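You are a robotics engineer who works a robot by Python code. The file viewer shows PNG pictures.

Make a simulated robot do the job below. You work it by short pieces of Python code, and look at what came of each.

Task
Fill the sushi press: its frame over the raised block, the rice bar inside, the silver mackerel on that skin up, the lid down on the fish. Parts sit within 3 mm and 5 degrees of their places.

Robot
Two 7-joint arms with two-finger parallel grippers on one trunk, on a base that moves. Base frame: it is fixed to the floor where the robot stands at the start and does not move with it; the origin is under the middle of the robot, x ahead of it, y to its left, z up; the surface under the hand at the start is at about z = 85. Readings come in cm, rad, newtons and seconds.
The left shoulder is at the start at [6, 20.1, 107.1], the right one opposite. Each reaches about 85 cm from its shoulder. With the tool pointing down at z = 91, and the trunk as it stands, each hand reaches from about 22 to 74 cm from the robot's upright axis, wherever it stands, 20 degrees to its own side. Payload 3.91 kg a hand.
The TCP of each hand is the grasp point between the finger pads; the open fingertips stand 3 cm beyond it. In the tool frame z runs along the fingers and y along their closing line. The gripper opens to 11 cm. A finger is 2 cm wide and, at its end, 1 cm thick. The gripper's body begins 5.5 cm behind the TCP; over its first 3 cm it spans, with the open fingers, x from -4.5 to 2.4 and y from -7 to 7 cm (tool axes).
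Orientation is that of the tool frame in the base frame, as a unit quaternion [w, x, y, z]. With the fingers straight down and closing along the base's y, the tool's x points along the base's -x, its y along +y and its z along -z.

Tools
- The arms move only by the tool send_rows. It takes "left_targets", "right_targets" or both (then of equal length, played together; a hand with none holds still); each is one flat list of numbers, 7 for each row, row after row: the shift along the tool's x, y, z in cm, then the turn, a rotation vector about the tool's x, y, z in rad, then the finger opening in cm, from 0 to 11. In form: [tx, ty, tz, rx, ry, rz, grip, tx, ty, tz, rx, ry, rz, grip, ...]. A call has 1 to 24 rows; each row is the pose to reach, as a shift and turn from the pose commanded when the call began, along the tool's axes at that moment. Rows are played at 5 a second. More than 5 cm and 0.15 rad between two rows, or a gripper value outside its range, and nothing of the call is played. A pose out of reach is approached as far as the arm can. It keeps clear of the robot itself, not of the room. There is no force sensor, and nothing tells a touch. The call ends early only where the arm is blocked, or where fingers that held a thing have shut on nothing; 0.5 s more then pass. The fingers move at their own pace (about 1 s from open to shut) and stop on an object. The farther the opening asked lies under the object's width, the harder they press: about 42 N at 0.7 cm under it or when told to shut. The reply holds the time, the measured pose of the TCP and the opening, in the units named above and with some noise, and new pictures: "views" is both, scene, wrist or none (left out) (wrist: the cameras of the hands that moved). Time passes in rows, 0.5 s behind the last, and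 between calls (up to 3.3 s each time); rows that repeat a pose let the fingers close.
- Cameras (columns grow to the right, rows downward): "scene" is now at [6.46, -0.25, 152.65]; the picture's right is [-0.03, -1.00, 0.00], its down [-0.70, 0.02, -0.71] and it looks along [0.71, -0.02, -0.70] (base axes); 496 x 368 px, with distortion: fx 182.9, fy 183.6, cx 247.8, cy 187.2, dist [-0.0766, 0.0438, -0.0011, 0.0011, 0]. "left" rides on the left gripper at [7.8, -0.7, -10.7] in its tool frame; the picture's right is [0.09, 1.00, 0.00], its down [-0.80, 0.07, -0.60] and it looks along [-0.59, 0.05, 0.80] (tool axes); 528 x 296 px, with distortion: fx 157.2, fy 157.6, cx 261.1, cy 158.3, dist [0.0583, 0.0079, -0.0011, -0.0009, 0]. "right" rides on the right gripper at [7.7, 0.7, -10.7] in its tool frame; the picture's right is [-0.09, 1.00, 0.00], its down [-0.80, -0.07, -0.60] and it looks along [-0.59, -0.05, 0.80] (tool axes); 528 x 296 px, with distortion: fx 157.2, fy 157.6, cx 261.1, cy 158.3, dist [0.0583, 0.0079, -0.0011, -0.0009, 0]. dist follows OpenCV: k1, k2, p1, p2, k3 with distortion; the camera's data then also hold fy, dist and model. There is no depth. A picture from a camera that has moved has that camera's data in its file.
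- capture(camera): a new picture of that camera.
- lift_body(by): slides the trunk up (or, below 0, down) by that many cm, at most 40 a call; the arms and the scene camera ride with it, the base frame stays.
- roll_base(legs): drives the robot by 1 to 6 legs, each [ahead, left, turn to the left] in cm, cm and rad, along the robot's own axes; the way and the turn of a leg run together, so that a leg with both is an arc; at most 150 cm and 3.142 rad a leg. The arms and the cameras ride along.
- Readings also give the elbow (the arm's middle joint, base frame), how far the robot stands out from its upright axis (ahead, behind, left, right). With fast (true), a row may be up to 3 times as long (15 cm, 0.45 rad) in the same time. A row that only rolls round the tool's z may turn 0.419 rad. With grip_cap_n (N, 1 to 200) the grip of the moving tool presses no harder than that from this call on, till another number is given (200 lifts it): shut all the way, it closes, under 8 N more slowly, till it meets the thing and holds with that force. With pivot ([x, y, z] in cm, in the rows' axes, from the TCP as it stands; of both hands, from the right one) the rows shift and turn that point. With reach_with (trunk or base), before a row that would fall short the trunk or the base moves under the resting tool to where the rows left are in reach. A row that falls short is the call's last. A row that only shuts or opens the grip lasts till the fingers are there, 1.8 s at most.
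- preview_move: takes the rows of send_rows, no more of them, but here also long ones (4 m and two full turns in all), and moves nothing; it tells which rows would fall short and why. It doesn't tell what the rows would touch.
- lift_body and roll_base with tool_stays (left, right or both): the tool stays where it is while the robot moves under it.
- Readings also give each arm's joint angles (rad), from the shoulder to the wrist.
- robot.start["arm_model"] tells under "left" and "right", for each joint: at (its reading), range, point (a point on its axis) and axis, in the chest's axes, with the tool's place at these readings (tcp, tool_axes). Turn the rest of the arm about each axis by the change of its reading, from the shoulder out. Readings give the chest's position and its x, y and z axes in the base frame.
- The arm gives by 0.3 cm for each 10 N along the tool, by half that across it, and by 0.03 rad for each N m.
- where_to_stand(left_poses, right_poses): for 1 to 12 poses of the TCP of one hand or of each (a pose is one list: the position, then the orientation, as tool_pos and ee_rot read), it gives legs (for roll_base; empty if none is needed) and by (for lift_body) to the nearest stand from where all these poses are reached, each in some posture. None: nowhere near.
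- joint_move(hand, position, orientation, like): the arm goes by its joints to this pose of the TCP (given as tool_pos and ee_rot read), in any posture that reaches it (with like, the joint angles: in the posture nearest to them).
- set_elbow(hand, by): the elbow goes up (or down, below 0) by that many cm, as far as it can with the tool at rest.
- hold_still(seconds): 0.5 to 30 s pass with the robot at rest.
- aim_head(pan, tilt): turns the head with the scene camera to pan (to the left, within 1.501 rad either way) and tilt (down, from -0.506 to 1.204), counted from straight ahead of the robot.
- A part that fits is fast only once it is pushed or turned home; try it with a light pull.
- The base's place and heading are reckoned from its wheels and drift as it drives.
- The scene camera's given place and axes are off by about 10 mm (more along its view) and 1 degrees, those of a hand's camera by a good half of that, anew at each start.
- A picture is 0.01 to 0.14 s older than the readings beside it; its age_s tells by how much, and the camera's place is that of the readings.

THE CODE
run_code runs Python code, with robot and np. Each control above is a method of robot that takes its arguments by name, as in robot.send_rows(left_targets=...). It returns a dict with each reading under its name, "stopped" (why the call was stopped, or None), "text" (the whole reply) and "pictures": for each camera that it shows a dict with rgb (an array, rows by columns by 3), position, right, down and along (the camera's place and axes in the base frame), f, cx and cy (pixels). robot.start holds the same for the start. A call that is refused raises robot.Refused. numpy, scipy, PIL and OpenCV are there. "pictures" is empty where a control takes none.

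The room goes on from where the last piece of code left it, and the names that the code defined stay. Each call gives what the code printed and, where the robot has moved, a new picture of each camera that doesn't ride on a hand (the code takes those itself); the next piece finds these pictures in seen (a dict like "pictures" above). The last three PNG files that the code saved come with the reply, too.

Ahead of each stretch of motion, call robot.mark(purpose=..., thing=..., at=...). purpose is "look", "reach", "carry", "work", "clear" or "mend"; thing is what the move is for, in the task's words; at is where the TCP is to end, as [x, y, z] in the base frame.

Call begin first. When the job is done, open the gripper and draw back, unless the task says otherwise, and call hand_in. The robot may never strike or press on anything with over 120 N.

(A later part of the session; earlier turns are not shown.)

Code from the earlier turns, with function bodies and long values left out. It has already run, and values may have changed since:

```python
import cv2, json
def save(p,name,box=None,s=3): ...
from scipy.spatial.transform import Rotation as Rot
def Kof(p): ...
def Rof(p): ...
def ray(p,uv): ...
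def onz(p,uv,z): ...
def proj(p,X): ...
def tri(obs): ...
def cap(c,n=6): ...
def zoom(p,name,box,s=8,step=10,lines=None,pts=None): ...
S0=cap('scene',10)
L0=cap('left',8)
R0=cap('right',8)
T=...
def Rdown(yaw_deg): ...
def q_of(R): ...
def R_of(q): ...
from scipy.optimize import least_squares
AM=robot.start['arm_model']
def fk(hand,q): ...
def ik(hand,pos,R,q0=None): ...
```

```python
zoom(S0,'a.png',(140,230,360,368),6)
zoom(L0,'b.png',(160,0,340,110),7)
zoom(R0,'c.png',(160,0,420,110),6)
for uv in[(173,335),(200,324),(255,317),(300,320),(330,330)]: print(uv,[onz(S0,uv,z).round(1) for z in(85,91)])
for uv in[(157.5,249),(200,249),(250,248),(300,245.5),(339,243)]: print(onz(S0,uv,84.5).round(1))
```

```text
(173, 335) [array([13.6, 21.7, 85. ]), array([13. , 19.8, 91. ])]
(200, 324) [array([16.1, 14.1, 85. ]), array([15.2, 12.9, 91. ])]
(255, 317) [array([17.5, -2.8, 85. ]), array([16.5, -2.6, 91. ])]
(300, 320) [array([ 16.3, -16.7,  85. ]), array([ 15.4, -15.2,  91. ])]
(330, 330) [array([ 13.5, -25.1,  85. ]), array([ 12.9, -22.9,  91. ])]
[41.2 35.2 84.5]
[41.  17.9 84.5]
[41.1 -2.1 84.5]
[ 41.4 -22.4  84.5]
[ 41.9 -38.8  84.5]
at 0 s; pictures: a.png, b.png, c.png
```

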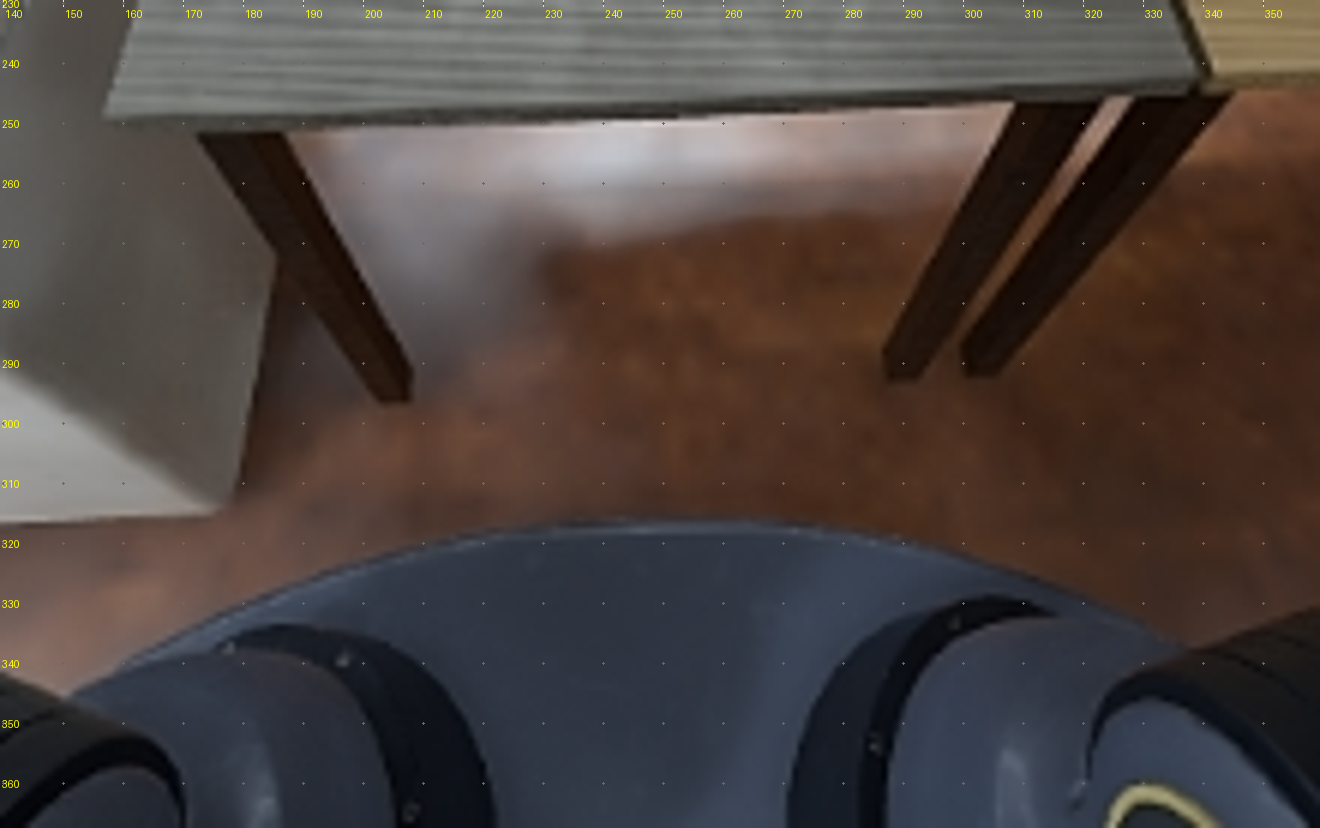

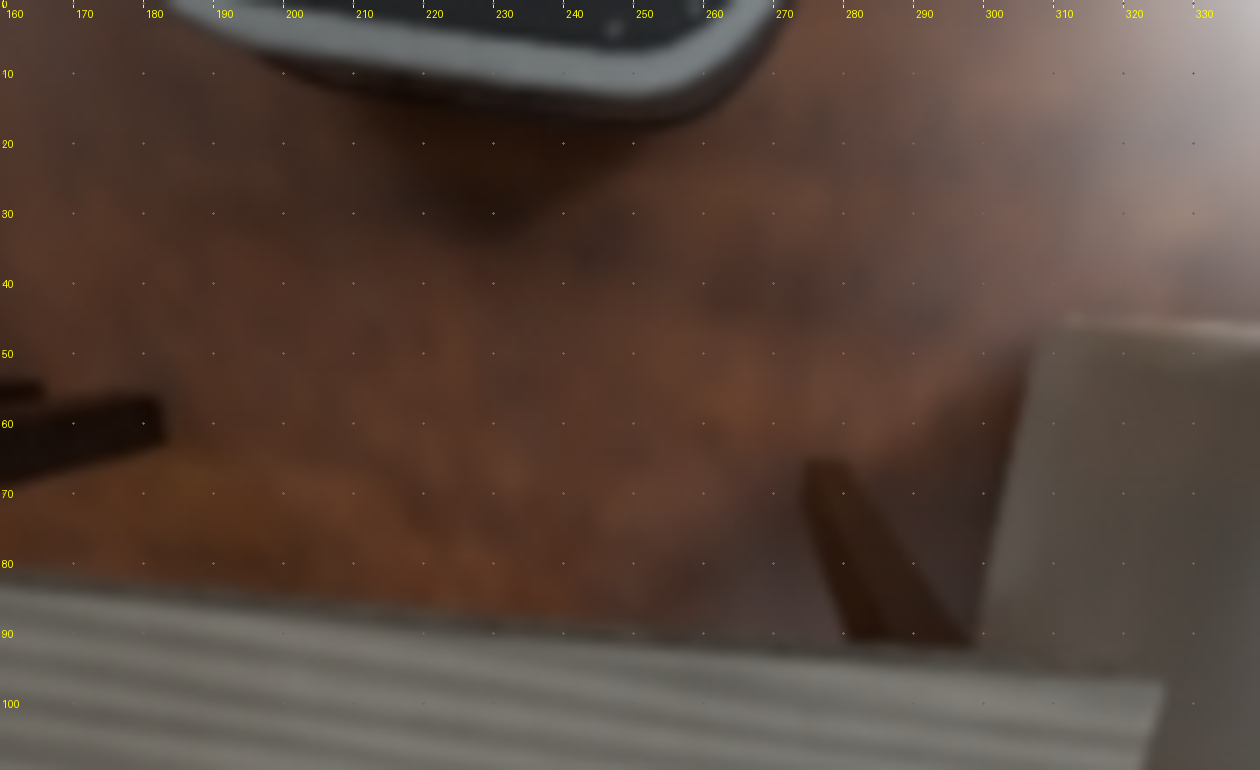

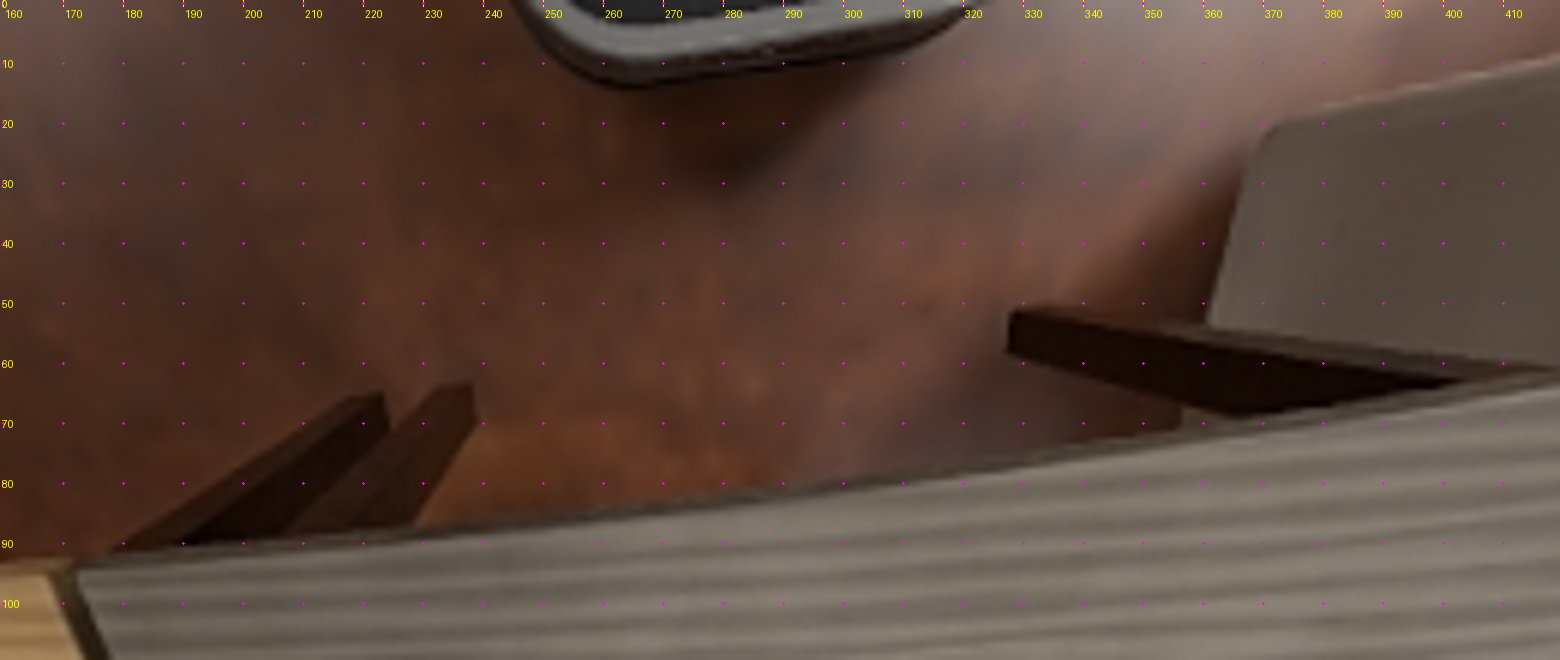

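```python
from scipy.spatial.transform import Slerp
def cap(c,n=6):
    rs=[robot.capture(camera=c) for i in range(n)]
    ps=[r['pictures'][c] for r in rs]
    p=dict(ps[-1]); p['rgb']=np.mean([np.array(q['rgb'],float) for q in ps],0)
    for k in['position','right','down','along']: p[k]=np.mean([q[k] for q in ps],0)
    p['last']={k:v for k,v in rs[-1].items() if k not in('pictures',)}
    if 'right_tool_pos' in rs[0]:
        p['tp']=np.mean([r['right_tool_pos'] for r in rs],0)
        p['tR']=Rot.concatenate([R_of(r['right_ee_rot']) for r in rs]).mean()
    p['sd']=np.std([q['position'] for q in ps],0)
    return p
t=cap('right',5);print(t['last'],t['sd'])
CUR=dict(p=np.array(robot.start['right_tool_pos']),R=R_of(robot.start['right_ee_rot']),g=11.0)
def upd(r):
    CUR['p']=np.array(r['right_tool_pos']);CUR['R']=R_of(r['right_ee_rot'])
def yaw_of(R): return (R*Rdown(0).inv()).as_euler('zyx',degrees=True)
def mkrows(way,R1=None,g=None,vmax=3.5,wmax=0.12,nmin=2,rnd=3.0,rot_span=(0,1),g_span=(0,1)):
    p0,R0_,g0=CUR['p'],CUR['R'],CUR['g']
    R1=R0_ if R1 is None else R1; g=g0 if g is None else g
    W=[p0]+[np.array(w,float) for w in way]; pts=[W[0]]
    for i in range(1,len(W)-1):
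        a,b,c=W[i-1],W[i],W[i+1];la,lc=np.linalg.norm(a-b),np.linalg.norm(c-b)
        s=b+(a-b)*min(rnd/la,.5);e=b+(c-b)*min(rnd/lc,.5)
        pts+=[(1-u)**2*s+2*u*(1-u)*b+u*u*e for u in np.linspace(0,1,12)]
    pts=np.array(pts+[W[-1]]);cum=np.r_[0,np.cumsum(np.linalg.norm(np.diff(pts,axis=0),axis=1)+1e-9)]
    rv=(R0_.inv()*R1).as_rotvec()
    for n in range(nmin,25):
        u=np.arange(n+1)/n; s=0.35*u+0.65*(1-np.cos(np.pi*u))/2
        sr=np.clip((s-rot_span[0])/(rot_span[1]-rot_span[0]),0,1)
        if np.diff(s).max()*cum[-1]<=vmax and np.diff(sr).max()*np.linalg.norm(rv)<=wmax: break
    sg=np.clip((s-g_span[0])/(g_span[1]-g_span[0]),0,1);rows=[]
    for i in range(1,n+1):
        P_=np.array([np.interp(s[i]*cum[-1],cum,pts[:,k]) for k in range(3)])
        rows+=list(R0_.inv().apply(P_-p0))+list(rv*sr[i])+[g0+(g-g0)*sg[i]]
    return [float(x) for x in rows],g
def show(r):
    print('t',r['time_s'],'stopped',r['stopped'],'pos',r['right_tool_pos'],'ypr',yaw_of(R_of(r['right_ee_rot'])).round(2),'gap',r['right_finger_gap'],'q',r['right_joint angles'],'chest',r.get('chest position'),'base',r.get('robot x, y, heading'))
def go(way,R1=None,g=None,cap_n=None,**k):
    rows,g=mkrows(way,R1,g,**k)
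    kw={} if cap_n is None else dict(grip_cap_n=cap_n)
    r=robot.send_rows(right_targets=rows,**kw);upd(r);CUR['g']=g;show(r);return r
robot.mark(purpose='reach',thing='frame',at=[39,-24,108])
r=go([[39,-24,108]],Rdown(60))
R1=cap('right')
save(R1,'a.png')
```

```text
{'stopped': None, 'text': 'taken', 'taken': ''} [0. 0. 0.]
t 3.4 stopped None pos [38.81, -24.01, 108.04] ypr [60.  0. -0.] gap 11.0 q [0.035, 0.122, 0.162, 1.847, -0.389, 1.244, -0.782] chest [0.09, 0.05, 107.02] base [0.24, -0.23, 0.004]
at 3 s; pictures: scene, a.png
```

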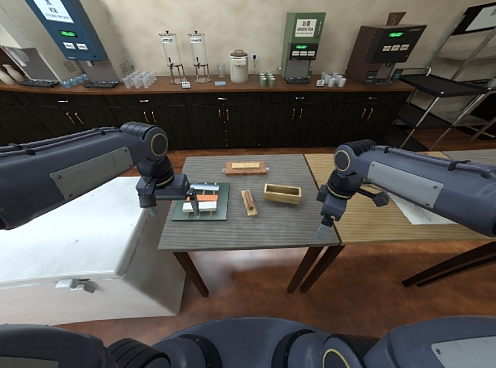

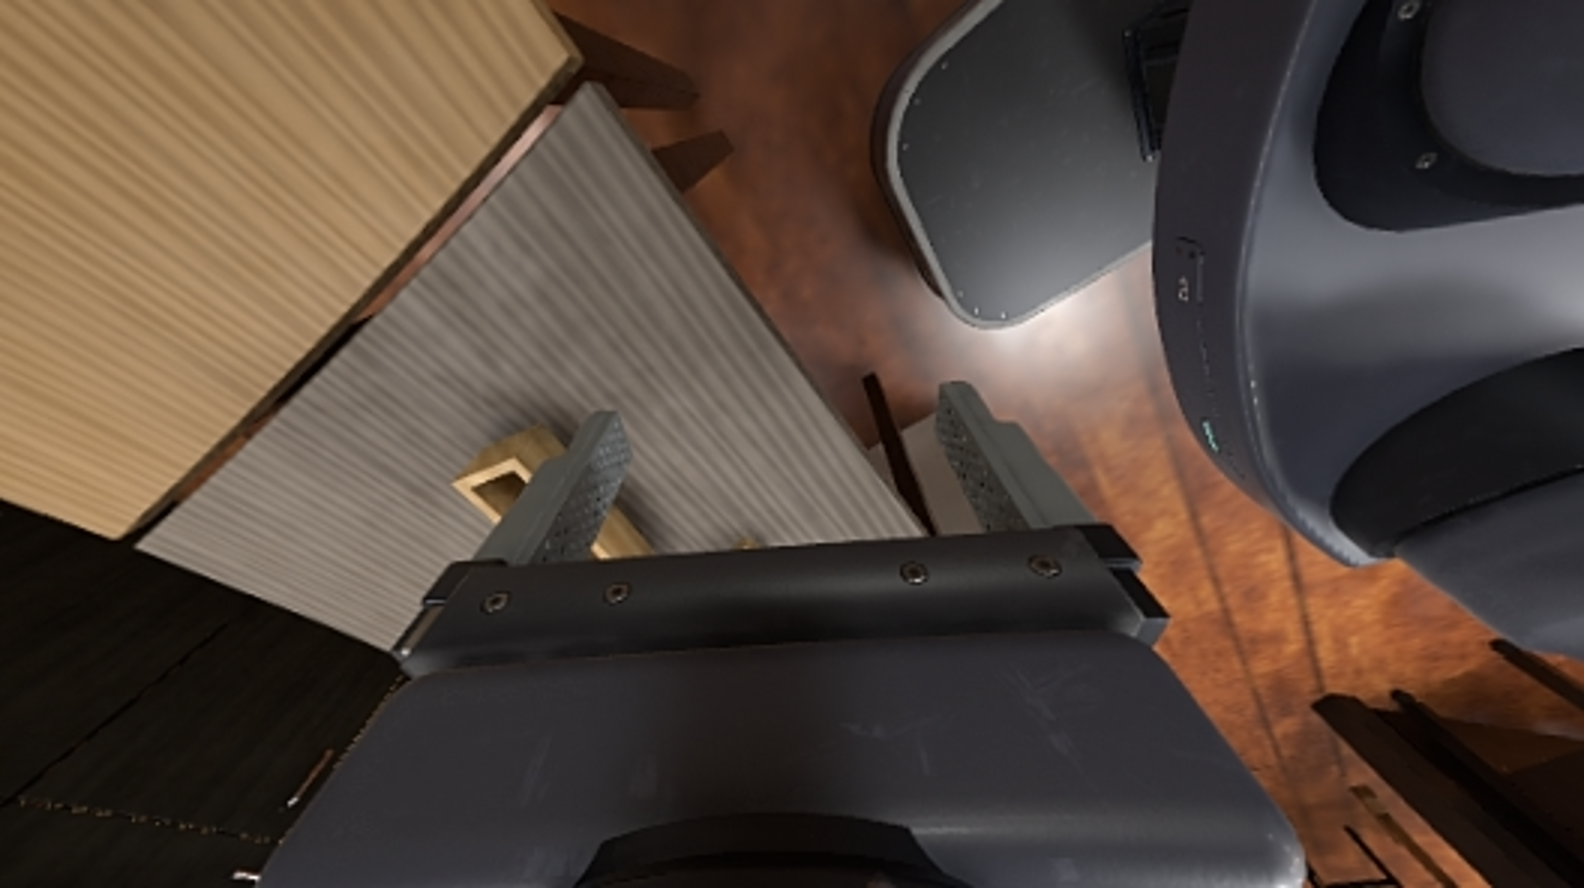

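```python
R1['tp']=CUR['p'].copy();R1['tR']=CUR['R']
S1=cap('scene',8)
top=[(1308/3,30/3),(1275/3,120/3),(1250/3,230/3),(1243/3,330/3),(1257/3,420/3),(1290/3,500/3)]
so=[(160,341),(177,331),(200,323),(230,317.5),(255,316.3),(280,317.5),(300,321.5),(320,329),(336,337)]
for z in(91,95,99,103):
    print(z,[tuple(onz(R1,uv,z)[:2].round(1)) for uv in top]); print('  S',[tuple(onz(S0,uv,z)[:2].round(1)) for uv in so])
low=[(1185/3,20/3),(1160/3,160/3),(1153/3,270/3),(1170/3,380/3),(1215/3,465/3)]
for z in(80,85,90): print(z,[tuple(onz(R1,uv,z)[:2].round(1)) for uv in low])
for z in(10,25): print(z,[tuple(onz(R1,(u/3,v/3),z)[:2].round(1)) for u,v in[(960,0),(885,85),(872,160),(925,280),(985,330),(1140,250)]])
print([onz(R1,(u/3,v/3),84.5).round(1) for u,v in[(590,83),(750,320),(920,530)]])
print([onz(R1,(u/3,v/3),0).round(1) for u,v in[(733,148),(874,374)]])
```

```text
91 [(np.float64(16.0), np.float64(-19.6)), (np.float64(17.0), np.float64(-17.0)), (np.float64(18.0), np.float64(-12.6)), (np.float64(18.7), np.float64(-6.9)), (np.float64(18.7), np.float64(0.3)), (np.float64(17.7), np.float64(9.0))]
  S [(np.float64(11.9), np.float64(22.9)), (np.float64(13.8), np.float64(18.9)), (np.float64(15.5), np.float64(12.9)), (np.float64(16.6), np.float64(4.6)), (np.float64(16.7), np.float64(-2.6)), (np.float64(16.2), np.float64(-9.6)), (np.float64(15.0), np.float64(-15.1)), (np.float64(13.2), np.float64(-20.2)), (np.float64(11.4), np.float64(-23.9))]
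95 [(np.float64(18.6), np.float64(-21.2)), (np.float64(19.5), np.float64(-18.9)), (np.float64(20.4), np.float64(-15.1)), (np.float64(21.0), np.float64(-10.3)), (np.float64(20.9), np.float64(-4.1)), (np.float64(20.1), np.float64(3.3))]
  S [(np.float64(11.5), np.float64(21.4)), (np.float64(13.3), np.float64(17.7)), (np.float64(14.9), np.float64(12.0)), (np.float64(15.9), np.float64(4.2)), (np.float64(16.0), np.float64(-2.4)), (np.float64(15.5), np.float64(-9.0)), (np.float64(14.5), np.float64(-14.2)), (np.float64(12.8), np.float64(-18.9)), (np.float64(11.1), np.float64(-22.4))]
99 [(np.float64(21.2), np.float64(-22.7)), (np.float64(22.0), np.float64(-20.9)), (np.float64(22.7), np.float64(-17.7)), (np.float64(23.2), np.float64(-13.7)), (np.float64(23.2), np.float64(-8.6)), (np.float64(22.5), np.float64(-2.3))]
  S [(np.float64(11.2), np.float64(19.9)), (np.float64(12.8), np.float64(16.4)), (np.float64(14.3), np.float64(11.2)), (np.float64(15.3), np.float64(3.9)), (np.float64(15.4), np.float64(-2.3)), (np.float64(14.9), np.float64(-8.4)), (np.float64(13.9), np.float64(-13.2)), (np.float64(12.3), np.float64(-17.6)), (np.float64(10.8), np.float64(-20.9))]
103 [(np.float64(23.9), np.float64(-24.3)), (np.float64(24.4), np.float64(-22.8)), (np.float64(25.1), np.float64(-20.3)), (np.float64(25.5), np.float64(-17.0)), (np.float64(25.4), np.float64(-13.0)), (np.float64(24.9), np.float64(-8.0))]
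  S [(np.float64(10.8), np.float64(18.4)), (np.float64(12.4), np.float64(15.2)), (np.float64(13.7), np.float64(10.3)), (np.float64(14.6), np.float64(3.6)), (np.float64(14.7), np.float64(-2.1)), (np.float64(14.3), np.float64(-7.8)), (np.float64(13.4), np.float64(-12.2)), (np.float64(11.9), np.float64(-16.3)), (np.float64(10.4), np.float64(-19.3))]
80 [(np.float64(13.8), np.float64(-20.0)), (np.float64(15.7), np.float64(-13.7)), (np.float64(17.1), np.float64(-6.6)), (np.float64(17.6), np.float64(3.9)), (np.float64(16.0), np.float64(16.0))]
85 [(np.float64(16.4), np.float64(-21.3)), (np.float64(18.1), np.float64(-15.9)), (np.float64(19.4), np.float64(-9.7)), (np.float64(19.8), np.float64(-0.5)), (np.float64(18.4), np.float64(10.0))]
90 [(np.float64(19.1), np.float64(-22.7)), (np.float64(20.5), np.float64(-18.0)), (np.float64(21.6), np.float64(-12.7)), (np.float64(21.9), np.float64(-4.9)), (np.float64(20.7), np.float64(4.0))]
10 [(np.float64(3.9), np.float64(-24.9)), (np.float64(17.8), np.float64(-23.1)), (np.float64(24.4), np.float64(-15.2)), (np.float64(25.0), np.float64(10.1)), (np.float64(18.4), np.float64(28.2)), (np.float64(-12.5), np.float64(30.6))]
25 [(np.float64(8.1), np.float64(-25.6)), (np.float64(20.0), np.float64(-24.1)), (np.float64(25.8), np.float64(-17.3)), (np.float64(26.3), np.float64(4.5)), (np.float64(20.6), np.float64(20.1)), (np.float64(-6.0), np.float64(22.2))]
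[array([ 42.3, -37.2,  84.5]), array([ 42.8, -22.4,  84.5]), array([41.6,  3.6, 84.5])]
[array([ 45.7, -31.8,   0. ]), array([45.2, 27.9,  0. ])]
at 3 s; pictures: none, as the robot has not moved
```

```python
robot.mark(purpose='reach',thing='frame',at=[63.6,-4.3,108])
r=robot.roll_base(legs=[[20.0,3.4,0.314]]);print(r['text']);upd(r)
def hcap(n=6):
    p=cap('right',n);p['tp']=CUR['p'].copy();p['tR']=CUR['R'];return p
R2=hcap();S2=cap('scene',8);L2=cap('left')
save(R2,'a.png');save(S2,'b.png')
```

```text
time_s: 9.4
left_tool_pos: [50.4, 34.78, 111.71]
left_ee_rot: [-0.001, -0.138, 0.99, 0.0]
left_finger_gap: 11.01
left_joint angles: [-0.278, 0.171, -0.009, 1.726, -0.344, 1.354, 0.361]
left_elbow: [19.96, 37.43, 139.14]
right_tool_pos: [61.14, -7.28, 108.0]
right_ee_rot: [-0.001, -0.614, 0.789, -0.001]
right_finger_gap: 11.0
right_joint angles: [0.035, 0.122, 0.162, 1.845, -0.389, 1.246, -0.782]
right_elbow: [35.63, -22.24, 138.64]
trunk travel left (down, up): [-51.5, 7.5]
robot x, y, heading: [16.65, 5.22, 0.277]
stands out: [45.4, 28.7, 37.0, 38.6]
chest position: [17.23, 5.36, 107.02]
chest axes: [[0.9623, 0.2719, -0.0013], [-0.2719, 0.9623, 0.0001], [0.0013, 0.0003, 1.0]]
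head pan, tilt: [-0.028, 0.777]
stopped in leg 1: the robot was blocked (the scanner: something stands in the base's way); the commanded pose is now the measured one
at 9 s; pictures: scene, a.png, b.png
```

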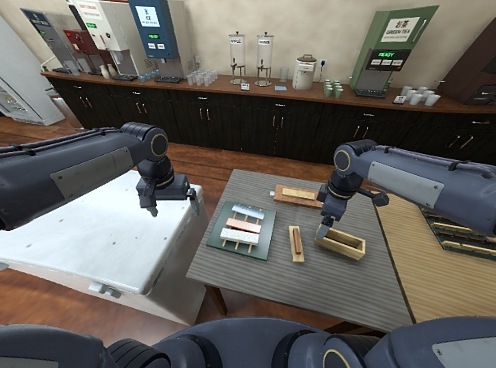

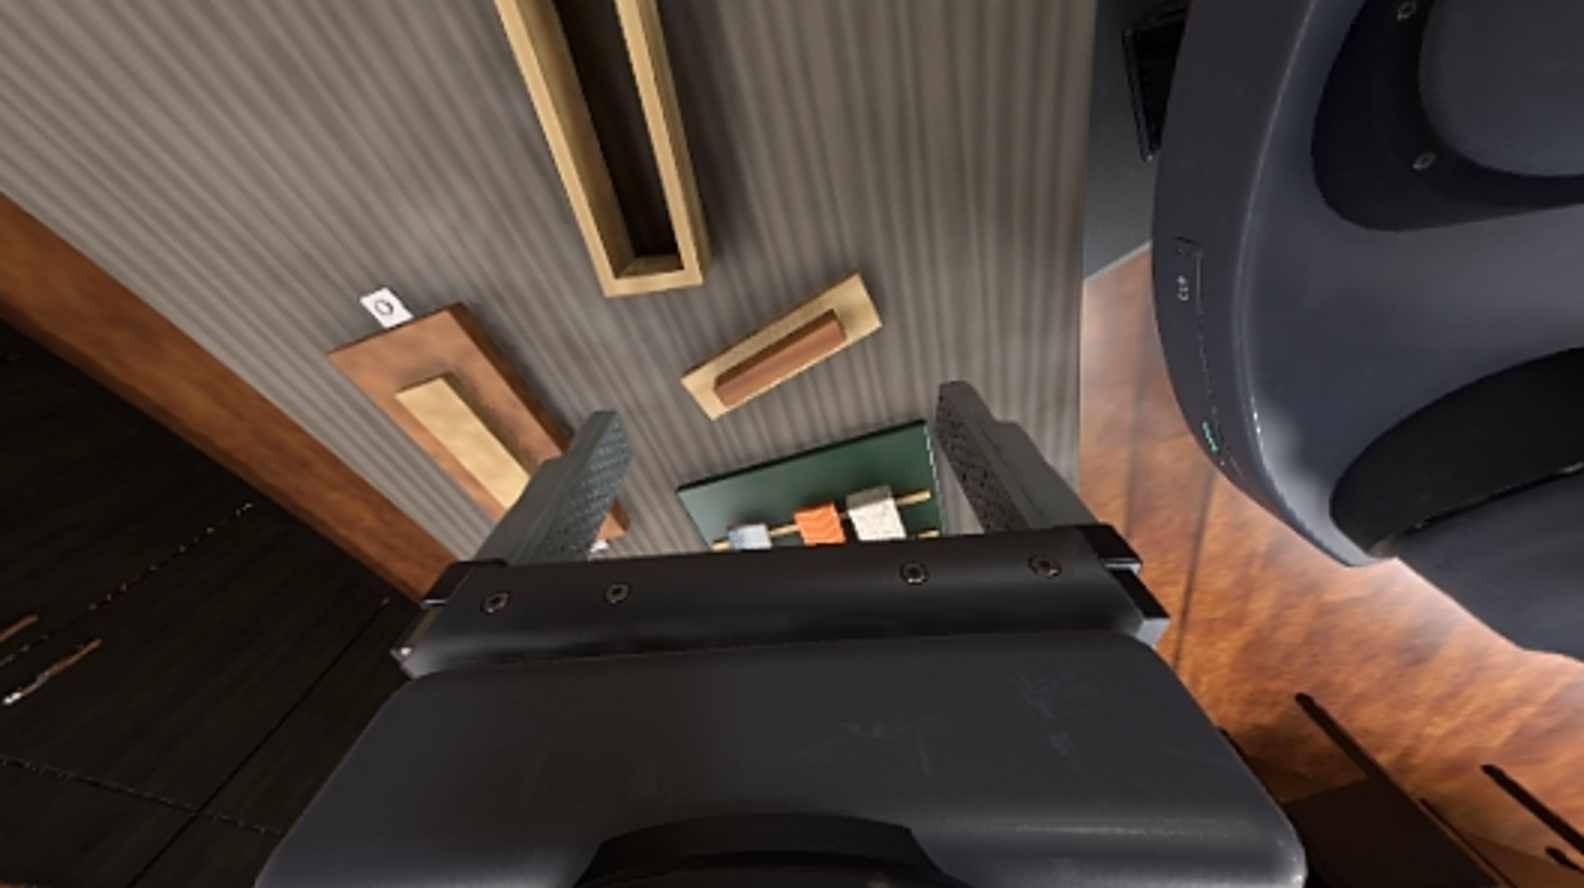

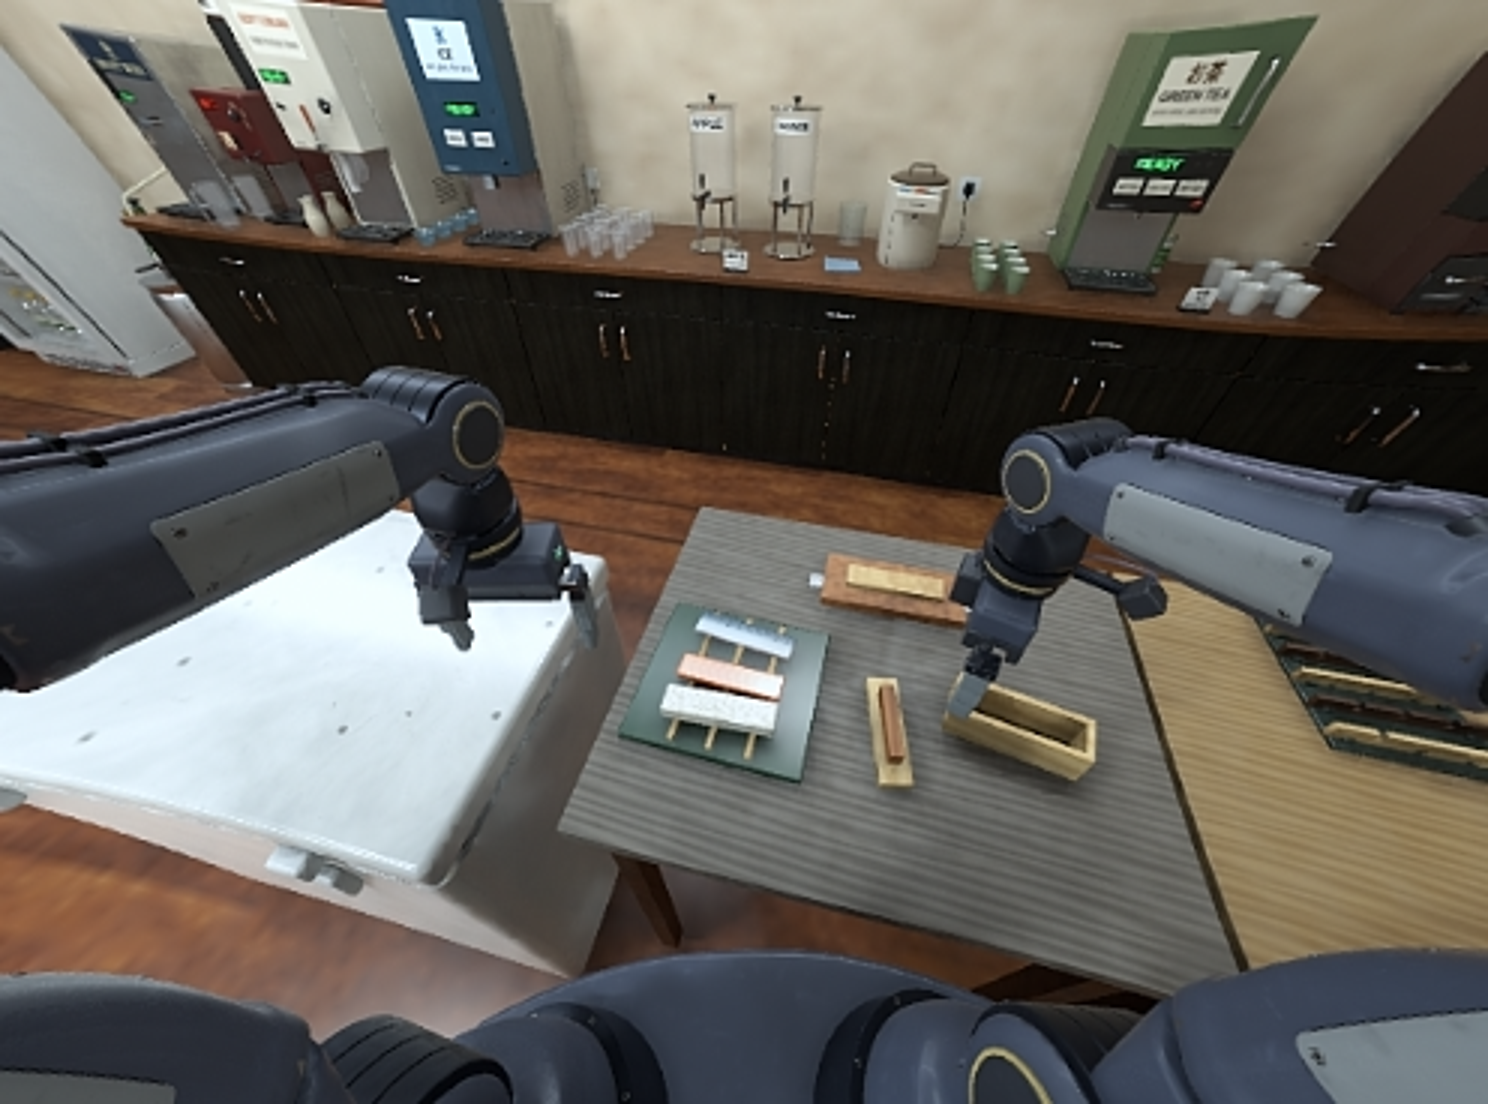

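```python
zoom(R2,'a.png',(100,75,320,195),8)
zoom(S2,'b.png',(200,175,375,270),10)
save(L2,'c.png')
def preview(pos,R):
    row=list(CUR['R'].inv().apply(np.array(pos)-CUR['p']))+list((CUR['R'].inv()*R).as_rotvec())+[CUR['g']]
    return robot.preview_move(right_targets=[float(x) for x in row])['text']
for x in(89,90.5,92):
    for z in(92,100): print(x,z,preview([x,-1,z],Rdown(90)))
for z in(87,88): print([onz(R2,(u/3-.33,v/3-.33),z).round(2) for u,v in[(396,396),(441,376)]])
```

```text
89 92 every row is in reach
89 100 every row is in reach
90.5 92 every row is in reach
90.5 100 every row is in reach
92 92 every row is in reach
92 100 right hand would fall short: row 1 (row 1: joint 4 at its end (1 is at the shoulder); short by 0.8 cm and 0.0 rad; the last pose is in reach with the trunk moved by 5.0 cm; with reach_with the robot looks for a place from which the rows are in reach)
[array([90.14, -8.32, 87.  ]), array([86.09, -8.61, 87.  ])]
[array([89.14, -8.52, 88.  ]), array([85.22, -8.8 , 88.  ])]
at 9 s; pictures: scene, a.png, b.png, c.png
```

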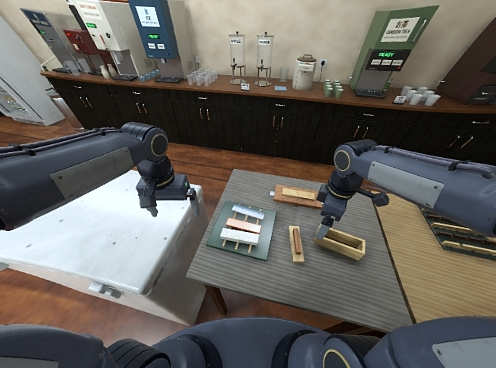

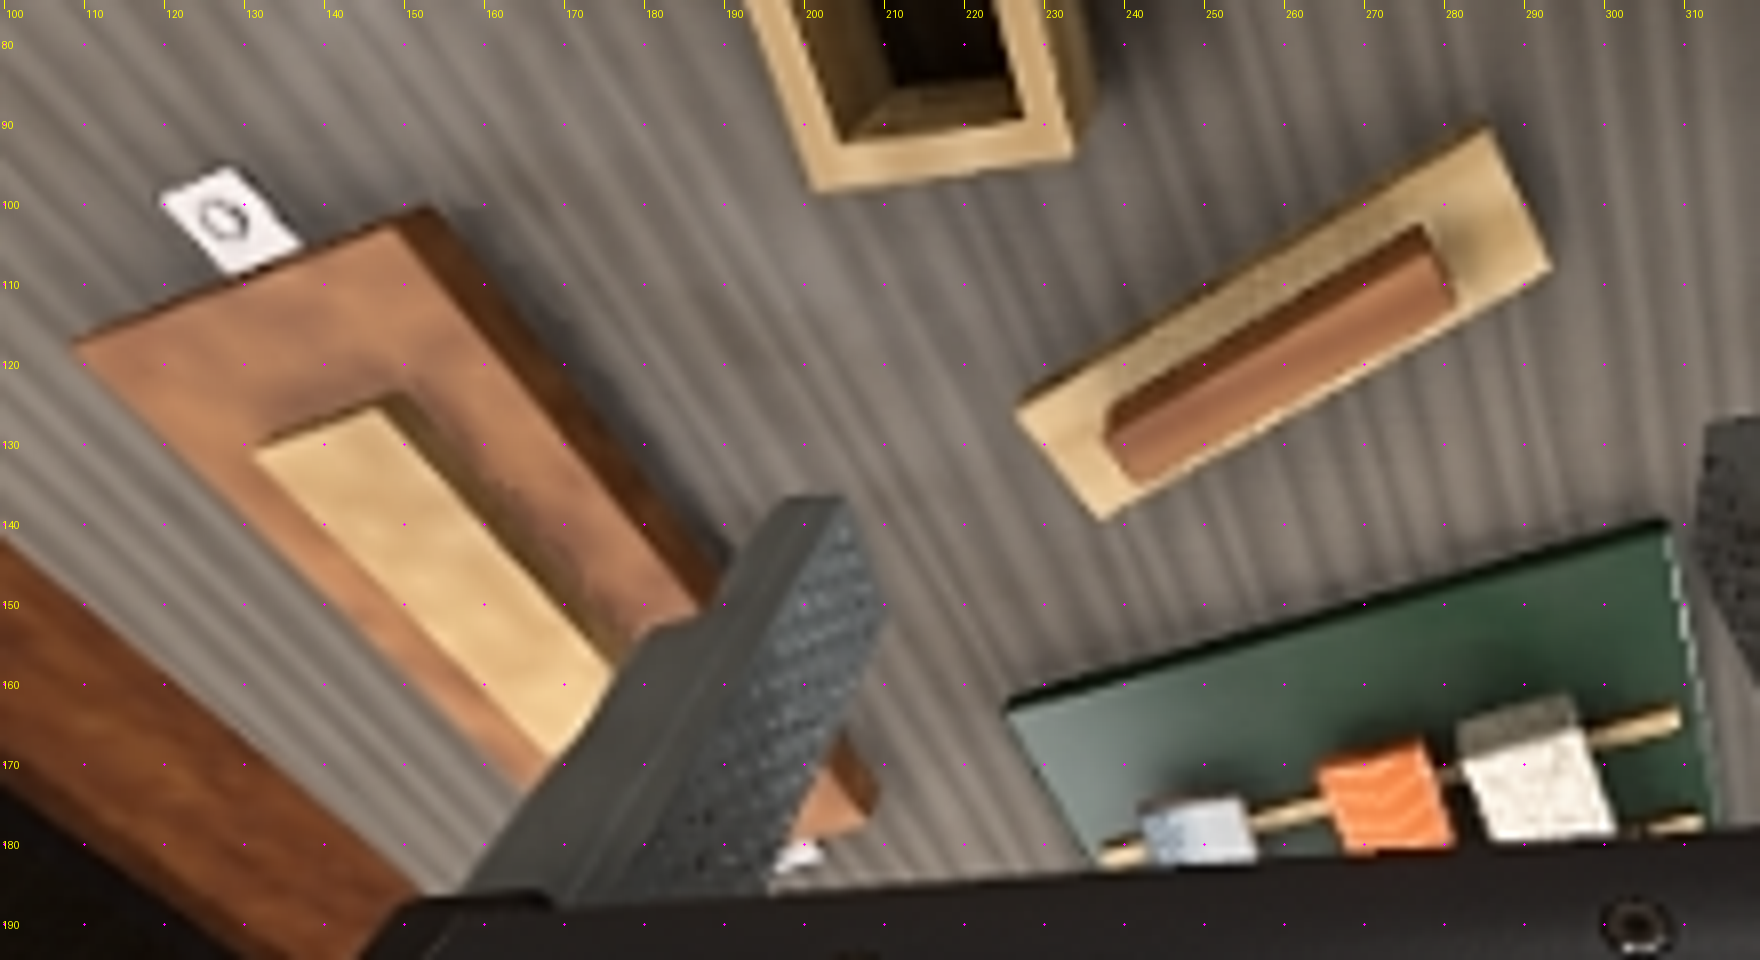

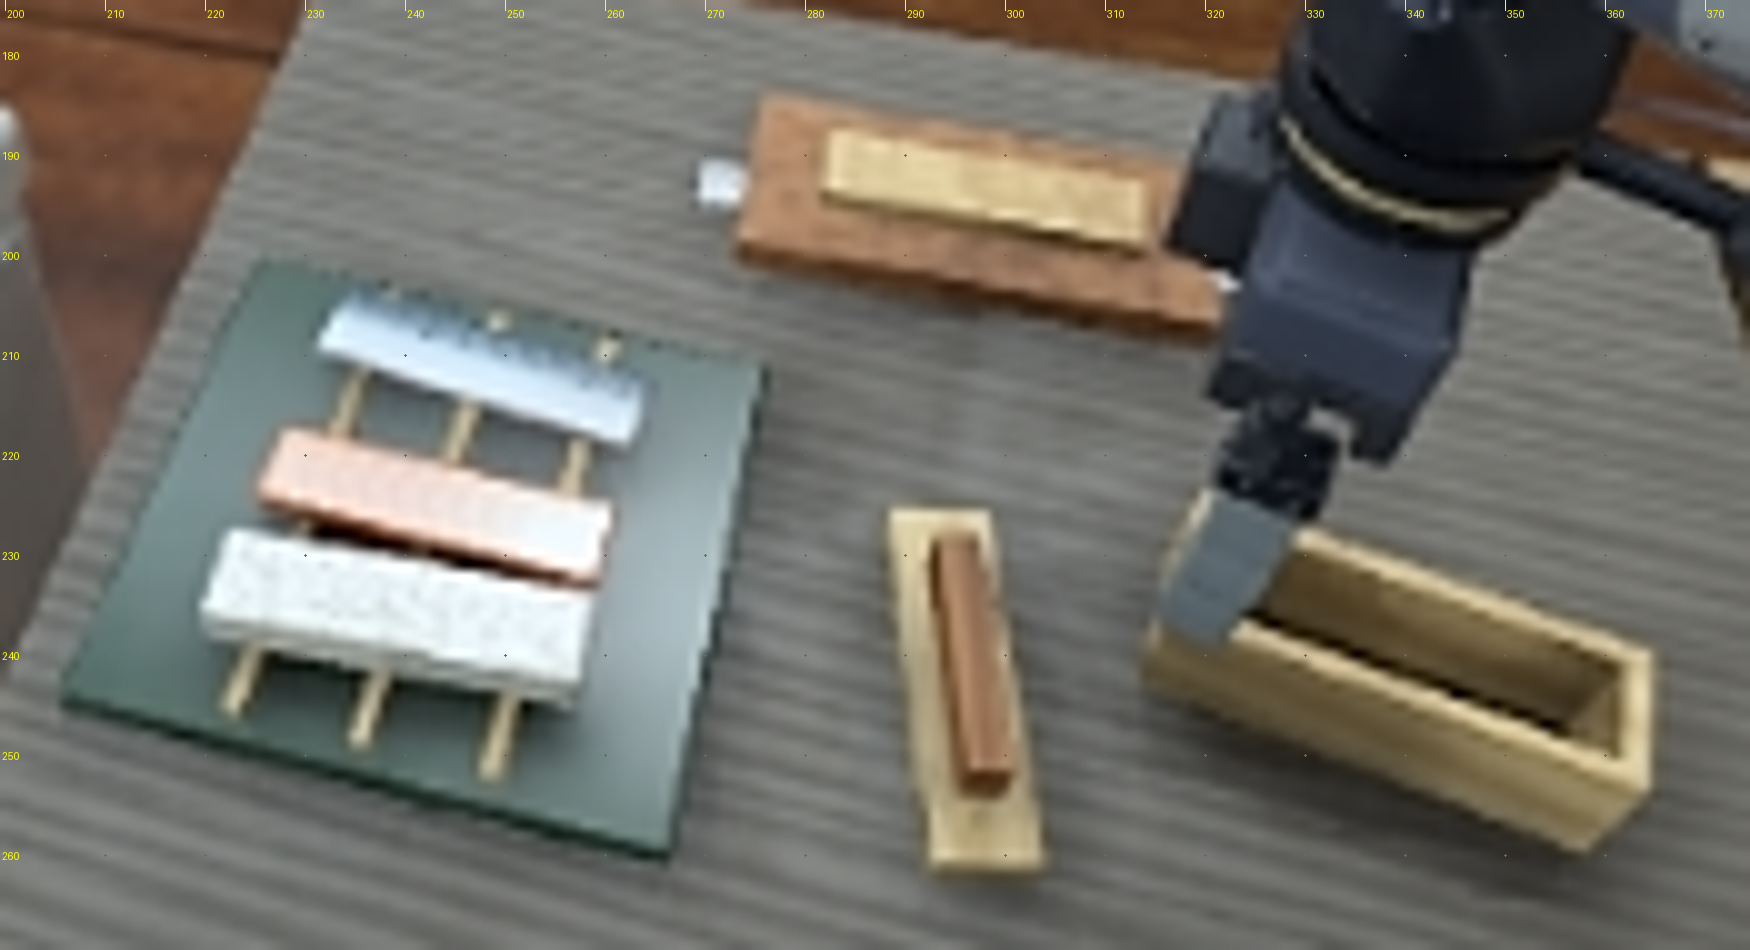

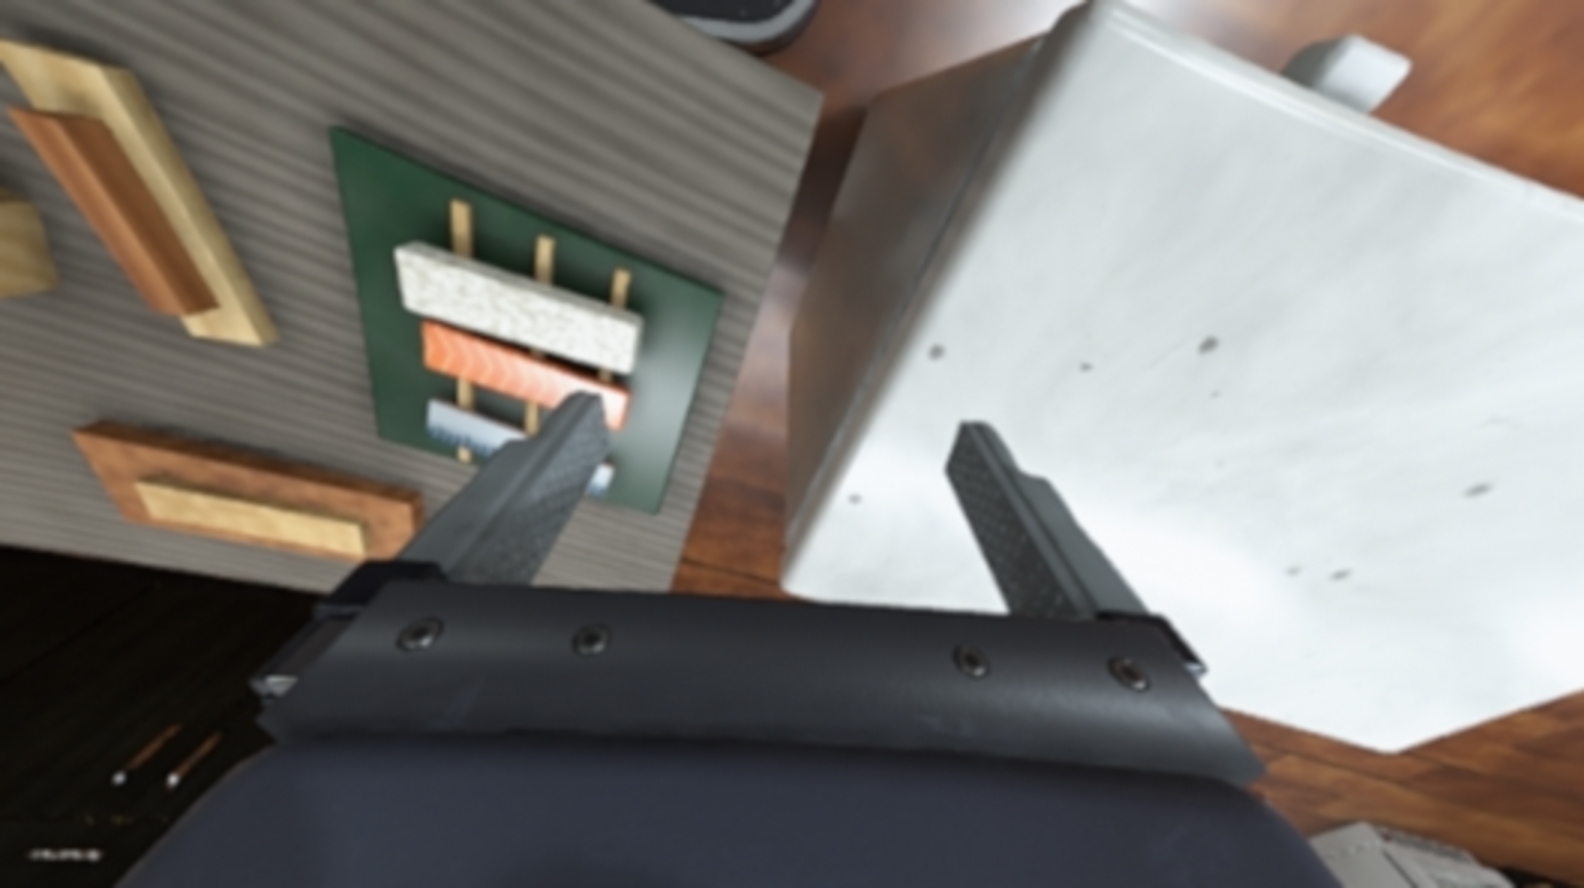

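```python
PAR=dict(zt=85.,fx=67.5,fy=-18.3,fa=78.5,fL=17.7,fW=6.2,fH=5.,ft=.9,
 px=88.5,py=-1,pa=90.,pL=22.5,pW=10.,pH=1.6,bL=15.6,bW=4.1,bH=1.2,
 lx=64.5,ly=-2.5,la=11.,lL=15.6,lW=4.1,lH=.8,hL=10.,hW=1.6,hH=2.,
 gx=67.,gy=20.,ga=90.,gL=25.,gW=24.,gH=.6,rodH=.8,
 rx=61.,ry=19.5,ra=91.,rL=15.4,rW=4.,rH=2.,
 sx=67.,sy=19.5,sa=88.,mx=74.5,my=19.5,ma=84.,mL=15.3,mW=3.8,mH=.7,ox=0.,oy=0.,oa=0.)
SIG={k:(10 if k[-1]=='a' else 3) for k in PAR};SIG.update(ox=.5,oy=.5,oa=.7,rodH=.3,mH=.3,gH=.3,lH=.4)
for c in'SLR':
    for i in range(6): PAR[f'{c}{i}']=0.;SIG[f'{c}{i}']=((.8 if i<3 else .015) if c=='S' else (.45 if i<3 else .009))
    PAR[c+'f']=0.;SIG[c+'f']=.003
VIEWS={}
def addview(n,p,cam,early=False):
    VIEWS[n]=dict(p=p,cam=cam,early=early)
    for i in range(6): PAR[f'{n}_{i}']=0.;PRI[f'{n}_{i}']=0.;SIG[f'{n}_{i}']=.04 if i<3 else .001
PRI=dict(PAR)
for n in['S0','L0','R0','R1','S1']: addview(n,globals()[n],n[0],True)
for n in['S2','L2','R2']: addview(n,globals()[n],n[0])
def fixcam(p,c,A=None):
    A=A or PAR;R=Rof(p);u,_,vt=np.linalg.svd(R);R=u@vt
    o=np.array(p['position'])+R@np.array([A[f'{c}{i}'] for i in range(3)])
    R=R@cv2.Rodrigues(np.array([A[f'{c}{i}'] for i in(3,4,5)],float))[0]
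    q=dict(p);q.update(position=o,right=R[:,0],down=R[:,1],along=R[:,2],f=p['f']*(1+A[c+'f']),fy=p['fy']*(1+A[c+'f']));return q
def rz(a): a=np.radians(a);c,s=np.cos(a),np.sin(a);return np.array([[c,-s,0],[s,c,0],[0,0,1.]])
def cam(n,A=None):
    A=A or PAR;V=VIEWS[n];q=fixcam(V['p'],V['cam'],A);R=Rof(q);o=q['position']
    o=o+np.array([A[f'{n}_{i}'] for i in range(3)]);R=cv2.Rodrigues(np.array([A[f'{n}_{i}'] for i in(3,4,5)],float))[0]@R
    if V['early']: Z=rz(A['oa']);o=Z@o+[A['ox'],A['oy'],0];R=Z@R
    q.update(position=o,right=R[:,0],down=R[:,1],along=R[:,2]);return q
def boxes(A):
    z=A['zt'];zr=z+A['gH']+A['rodH'];B={}
    def b(n,k,L,W,z0,H): B[n]=(np.array([A[k+'x'],A[k+'y'],z0]),rz(A[k+'a']),np.array([L/2,W/2,H]))
    b('frame','f',A['fL'],A['fW'],z,A['fH']);b('inner','f',A['fL']-2*A['ft'],A['fW']-2*A['ft'],z,A['fH'])
    b('press','p',A['pL'],A['pW'],z,A['pH']);b('block','p',A['bL'],A['bW'],z+A['pH'],A['bH'])
    b('lid','l',A['lL'],A['lW'],z,A['lH']);b('handle','l',A['hL'],A['hW'],z+A['lH'],A['hH'])
    b('board','g',A['gL'],A['gW'],z,A['gH']);b('rice','r',A['rL'],A['rW'],zr,A['rH'])
    b('salmon','s',A['mL'],A['mW'],zr,A['mH']);b('mack','m',A['mL'],A['mW'],zr,A['mH'])
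    for f in EXTRA: f(A,B)
    return B
EXTRA=[]
def bp(b,l): return b[0]+(np.array(l,float)*b[2])@b[1].T
PTS=[]
def pk(v,o,s,uv,sc=1,sig=.5):
    uv=np.array(uv,float);uv=(uv+.5)/sc-.5 if sc!=1 else uv
    PTS.append((v,o,[1 if s[0]=='+' else -1,1 if s[1]=='+' else -1,0 if s[2:]=='b' else 1],uv,sig))
def pks(v,o,d,sc=1,sig=.5):
    for s,uv in d.items(): pk(v,o,s,uv,sc,sig)
pks('R2','press',{'--':(108.3,117.5),'-+':(148,103),'++':(208,177.3),'-+b':(153.5,100)})
pks('R2','block',{'--':(131.2,131.3),'-+':(146.6,125.2),'-+b':(150,123)})
pks('R2','frame',{'+-':(201.2,98.5),'++':(233.8,93.8)});pks('R2','inner',{'+-':(204.6,92.3),'++':(227.7,89.3),'+-b':(211,85.5)})
pks('R2','lid',{'+-':(226.2,126),'++':(237.2,139.7),'-+':(293.5,107.8),'--':(285.5,90.8)})
pks('R2','handle',{'+-':(237.3,130),'++':(241.8,135.5),'-+':(281.5,112.3),'--':(278,105.2)})
pks('R2','board',{'--':(225.3,163.3),'-+':(307.8,140.8)});pks('R2','rice',{'--':(282,169.5),'-+':(297,165.2),'-+b':(295.5,161)})
pks('R2','mack',{'--':(241.8,176),'-+':(254.5,174)});pks('R2','salmon',{'--':(264,170.7),'-+':(277.5,167.8)})
pks('S2','press',{'+-':(275.6,183.8),'++':(272.8,199)});pks('S2','block',{'+-':(282.5,187),'++':(281.6,193.8),'-+':(314,199),'--':(314,192.3)})
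pks('S2','frame',{'--':(364.8,239.2),'-+':(364.6,253.5),'-+b':(357.8,259.8),'++b':(313.8,243)})
pks('S2','lid',{'++':(288.2,225.3),'+-':(298.5,225.4),'--':(304,260.8),'-+':(292.5,260.7)})
pks('S2','board',{'--':(275.8,210.8),'-+':(266.3,259.7),'++':(205.5,244.3),'+-':(225.3,200.3)})
pks('S2','rice',{'+-':(222.5,227.2),'++':(219.3,235.5),'-+':(257.7,242.7),'--':(259,234)})
pks('S2','salmon',{'+-':(228,217),'++':(225,224),'--':(260.8,225),'-+':(259.3,232.5)});pks('S2','mack',{'++':(231.2,209.2),'-+':(262.5,219),'--':(264,212)})
pks('L2','board',{'-+':(330,128),'++':(724,294),'+-':(657,513),'--':(377,437)},3,.8)
pks('L2','rice',{'-+':(394,250),'--':(405,311),'+-':(633,374),'++':(642,325)},3,.8)
pks('L2','block',{'-+':(134,483),'--':(152,517),'+-':(366,556),'++':(360,526)},3,.8);pks('L2','lid',{'++':(263,345)},3,.8)
pks('R1','frame',{'--':(452,484),'-+':(514,457)},3,.7)
for k,(o,s) in dict(brd_nr=('board','-+'),brd_nl=('board','++'),rice_nr=('rice','-+'),rice_nl=('rice','++'),rice_fr=('rice','--'),rice_fl=('rice','+-'),sal_fr=('salmon','--'),sal_fl=('salmon','+-'),sal_nl=('salmon','++'),mack_nl=('mack','++'),fr_nr=('frame','-+'),fr_nr_b=('frame','-+b'),fr_nl=('frame','++'),fr_fr=('frame','--'),lid_nr=('lid','--'),lid_fl=('lid','++'),lid_fr=('lid','+-')).items():
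    for p,uv in T[k]: pk('L0' if p is L0 else 'R0' if p is R0 else 'S0',o,s,uv)
pks('S0','block',{'+-':(231.5,162.3),'--':(258.3,161.7),'-+':(259,166.8),'++':(231.3,167.8)})
EDG={};CONS=[]
def resid(A):
    B=boxes(A);C={};r=[];G={}
    def gc(v):
        if v not in C: C[v]=cam(v,A)
        return C[v]
    for v,o,l,uv,s in PTS: G.setdefault(v,[]).append((bp(B[o],l),uv,s))
    for v,g in G.items(): r.append(((proj(gc(v),[x[0] for x in g])-[x[1] for x in g])/np.array([x[2] for x in g])[:,None]).ravel())
    for v,E in EDG.items():
        if not E: continue
        X=np.vstack([bp(B[e['o']],e['l']) for e in E]);uv=np.vstack([e['uv'] for e in E]);n=np.vstack([e['n'] for e in E]);s=np.concatenate([e['s'] for e in E])
        r.append(((proj(gc(v),X)-uv)*n).sum(1)/s)
    for f in CONS: r.append(np.atleast_1d(f(A)))
    return np.concatenate(r)
def solve(keys=None):
    keys=keys or list(PAR);sg=np.array([SIG[k] for k in keys]);pr=np.array([PRI[k] for k in keys])
    def f(x):
        A=dict(PAR);A.update(zip(keys,pr+x*sg));r=resid(A)
        return np.r_[np.sign(r)*np.sqrt(4*np.log1p(r*r/4)),x]
    s=least_squares(f,(np.array([PAR[k] for k in keys])-pr)/sg,max_nfev=12,ftol=1e-4)
    PAR.update(zip(keys,map(float,pr+s.x*sg)));SD.update(zip(keys,np.sqrt(np.diag(np.linalg.inv(s.jac.T@s.jac)))*sg))
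    r=resid(PAR);print('rms',r.std().round(2),len(r))
SD={}
def rep(keys=None): print('  '.join(f"{k}={PAR[k]:.{4 if k[0] in 'SLR' else 2}f}±{SD.get(k,0):.{4 if k[0] in 'SLR' else 2}f}" for k in(keys or PAR) if keys or '_' not in k))
import time;t0=time.time();solve();solve();rep();print(time.time()-t0)
zoom(R2,'a.png',(140,115,390,230),7)
```

```text
rms 0.52 234
rms 0.52 234
zt=84.73±0.49  fx=66.21±0.16  fy=-18.52±0.18  fa=78.54±0.44  fL=16.87±0.16  fW=6.08±0.10  fH=5.14±0.11  ft=0.90±0.05  px=87.58±0.26  py=-1.70±0.18  pa=90.74±0.45  pL=22.15±0.22  pW=9.88±0.17  pH=1.79±0.16  bL=15.03±0.15  bW=4.07±0.13  bH=1.24±0.11  lx=62.73±0.13  ly=-2.65±0.14  la=11.55±0.40  lL=14.96±0.15  lW=4.10±0.09  lH=1.45±0.14  hL=10.06±0.15  hW=1.64±0.12  hH=2.09±0.19  gx=64.86±0.18  gy=19.06±0.22  ga=89.09±0.34  gL=23.94±0.21  gW=22.79±0.21  gH=0.92±0.16  rodH=0.99±0.17  rx=59.16±0.17  ry=19.04±0.22  ra=92.58±0.43  rL=14.70±0.14  rW=3.87±0.08  rH=2.01±0.18  sx=64.80±0.18  sy=19.12±0.23  sa=88.07±0.56  mx=72.02±0.21  my=18.88±0.24  ma=83.06±0.77  mL=14.43±0.15  mW=3.68±0.10  mH=0.57±0.18  ox=-0.07±0.21  oy=-0.28±0.25  oa=-0.03±0.15  S0=0.1193±0.4428  S1=-0.0467±0.4361  S2=2.0642±0.4481  S3=-0.0157±0.0049  S4=0.0017±0.0055  S5=0.0024±0.0047  Sf=0.0018±0.0029  L0=0.2899±0.3314  L1=-0.7118±0.2997  L2=0.0388±0.2944  L3=0.0069±0.0049  L4=-0.0089±0.0044  L5=0.0032±0.0045  Lf=0.0012±0.0029  R0=0.2125±0.1763  R1=-0.2487±0.2809  R2=-1.3113±0.2826  R3=-0.0030±0.0046  R4=0.0035±0.0039  R5=0.0024±0.0044  Rf=-0.0017±0.0029
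1.0540125370025635
at 9 s; pictures: a.png
```

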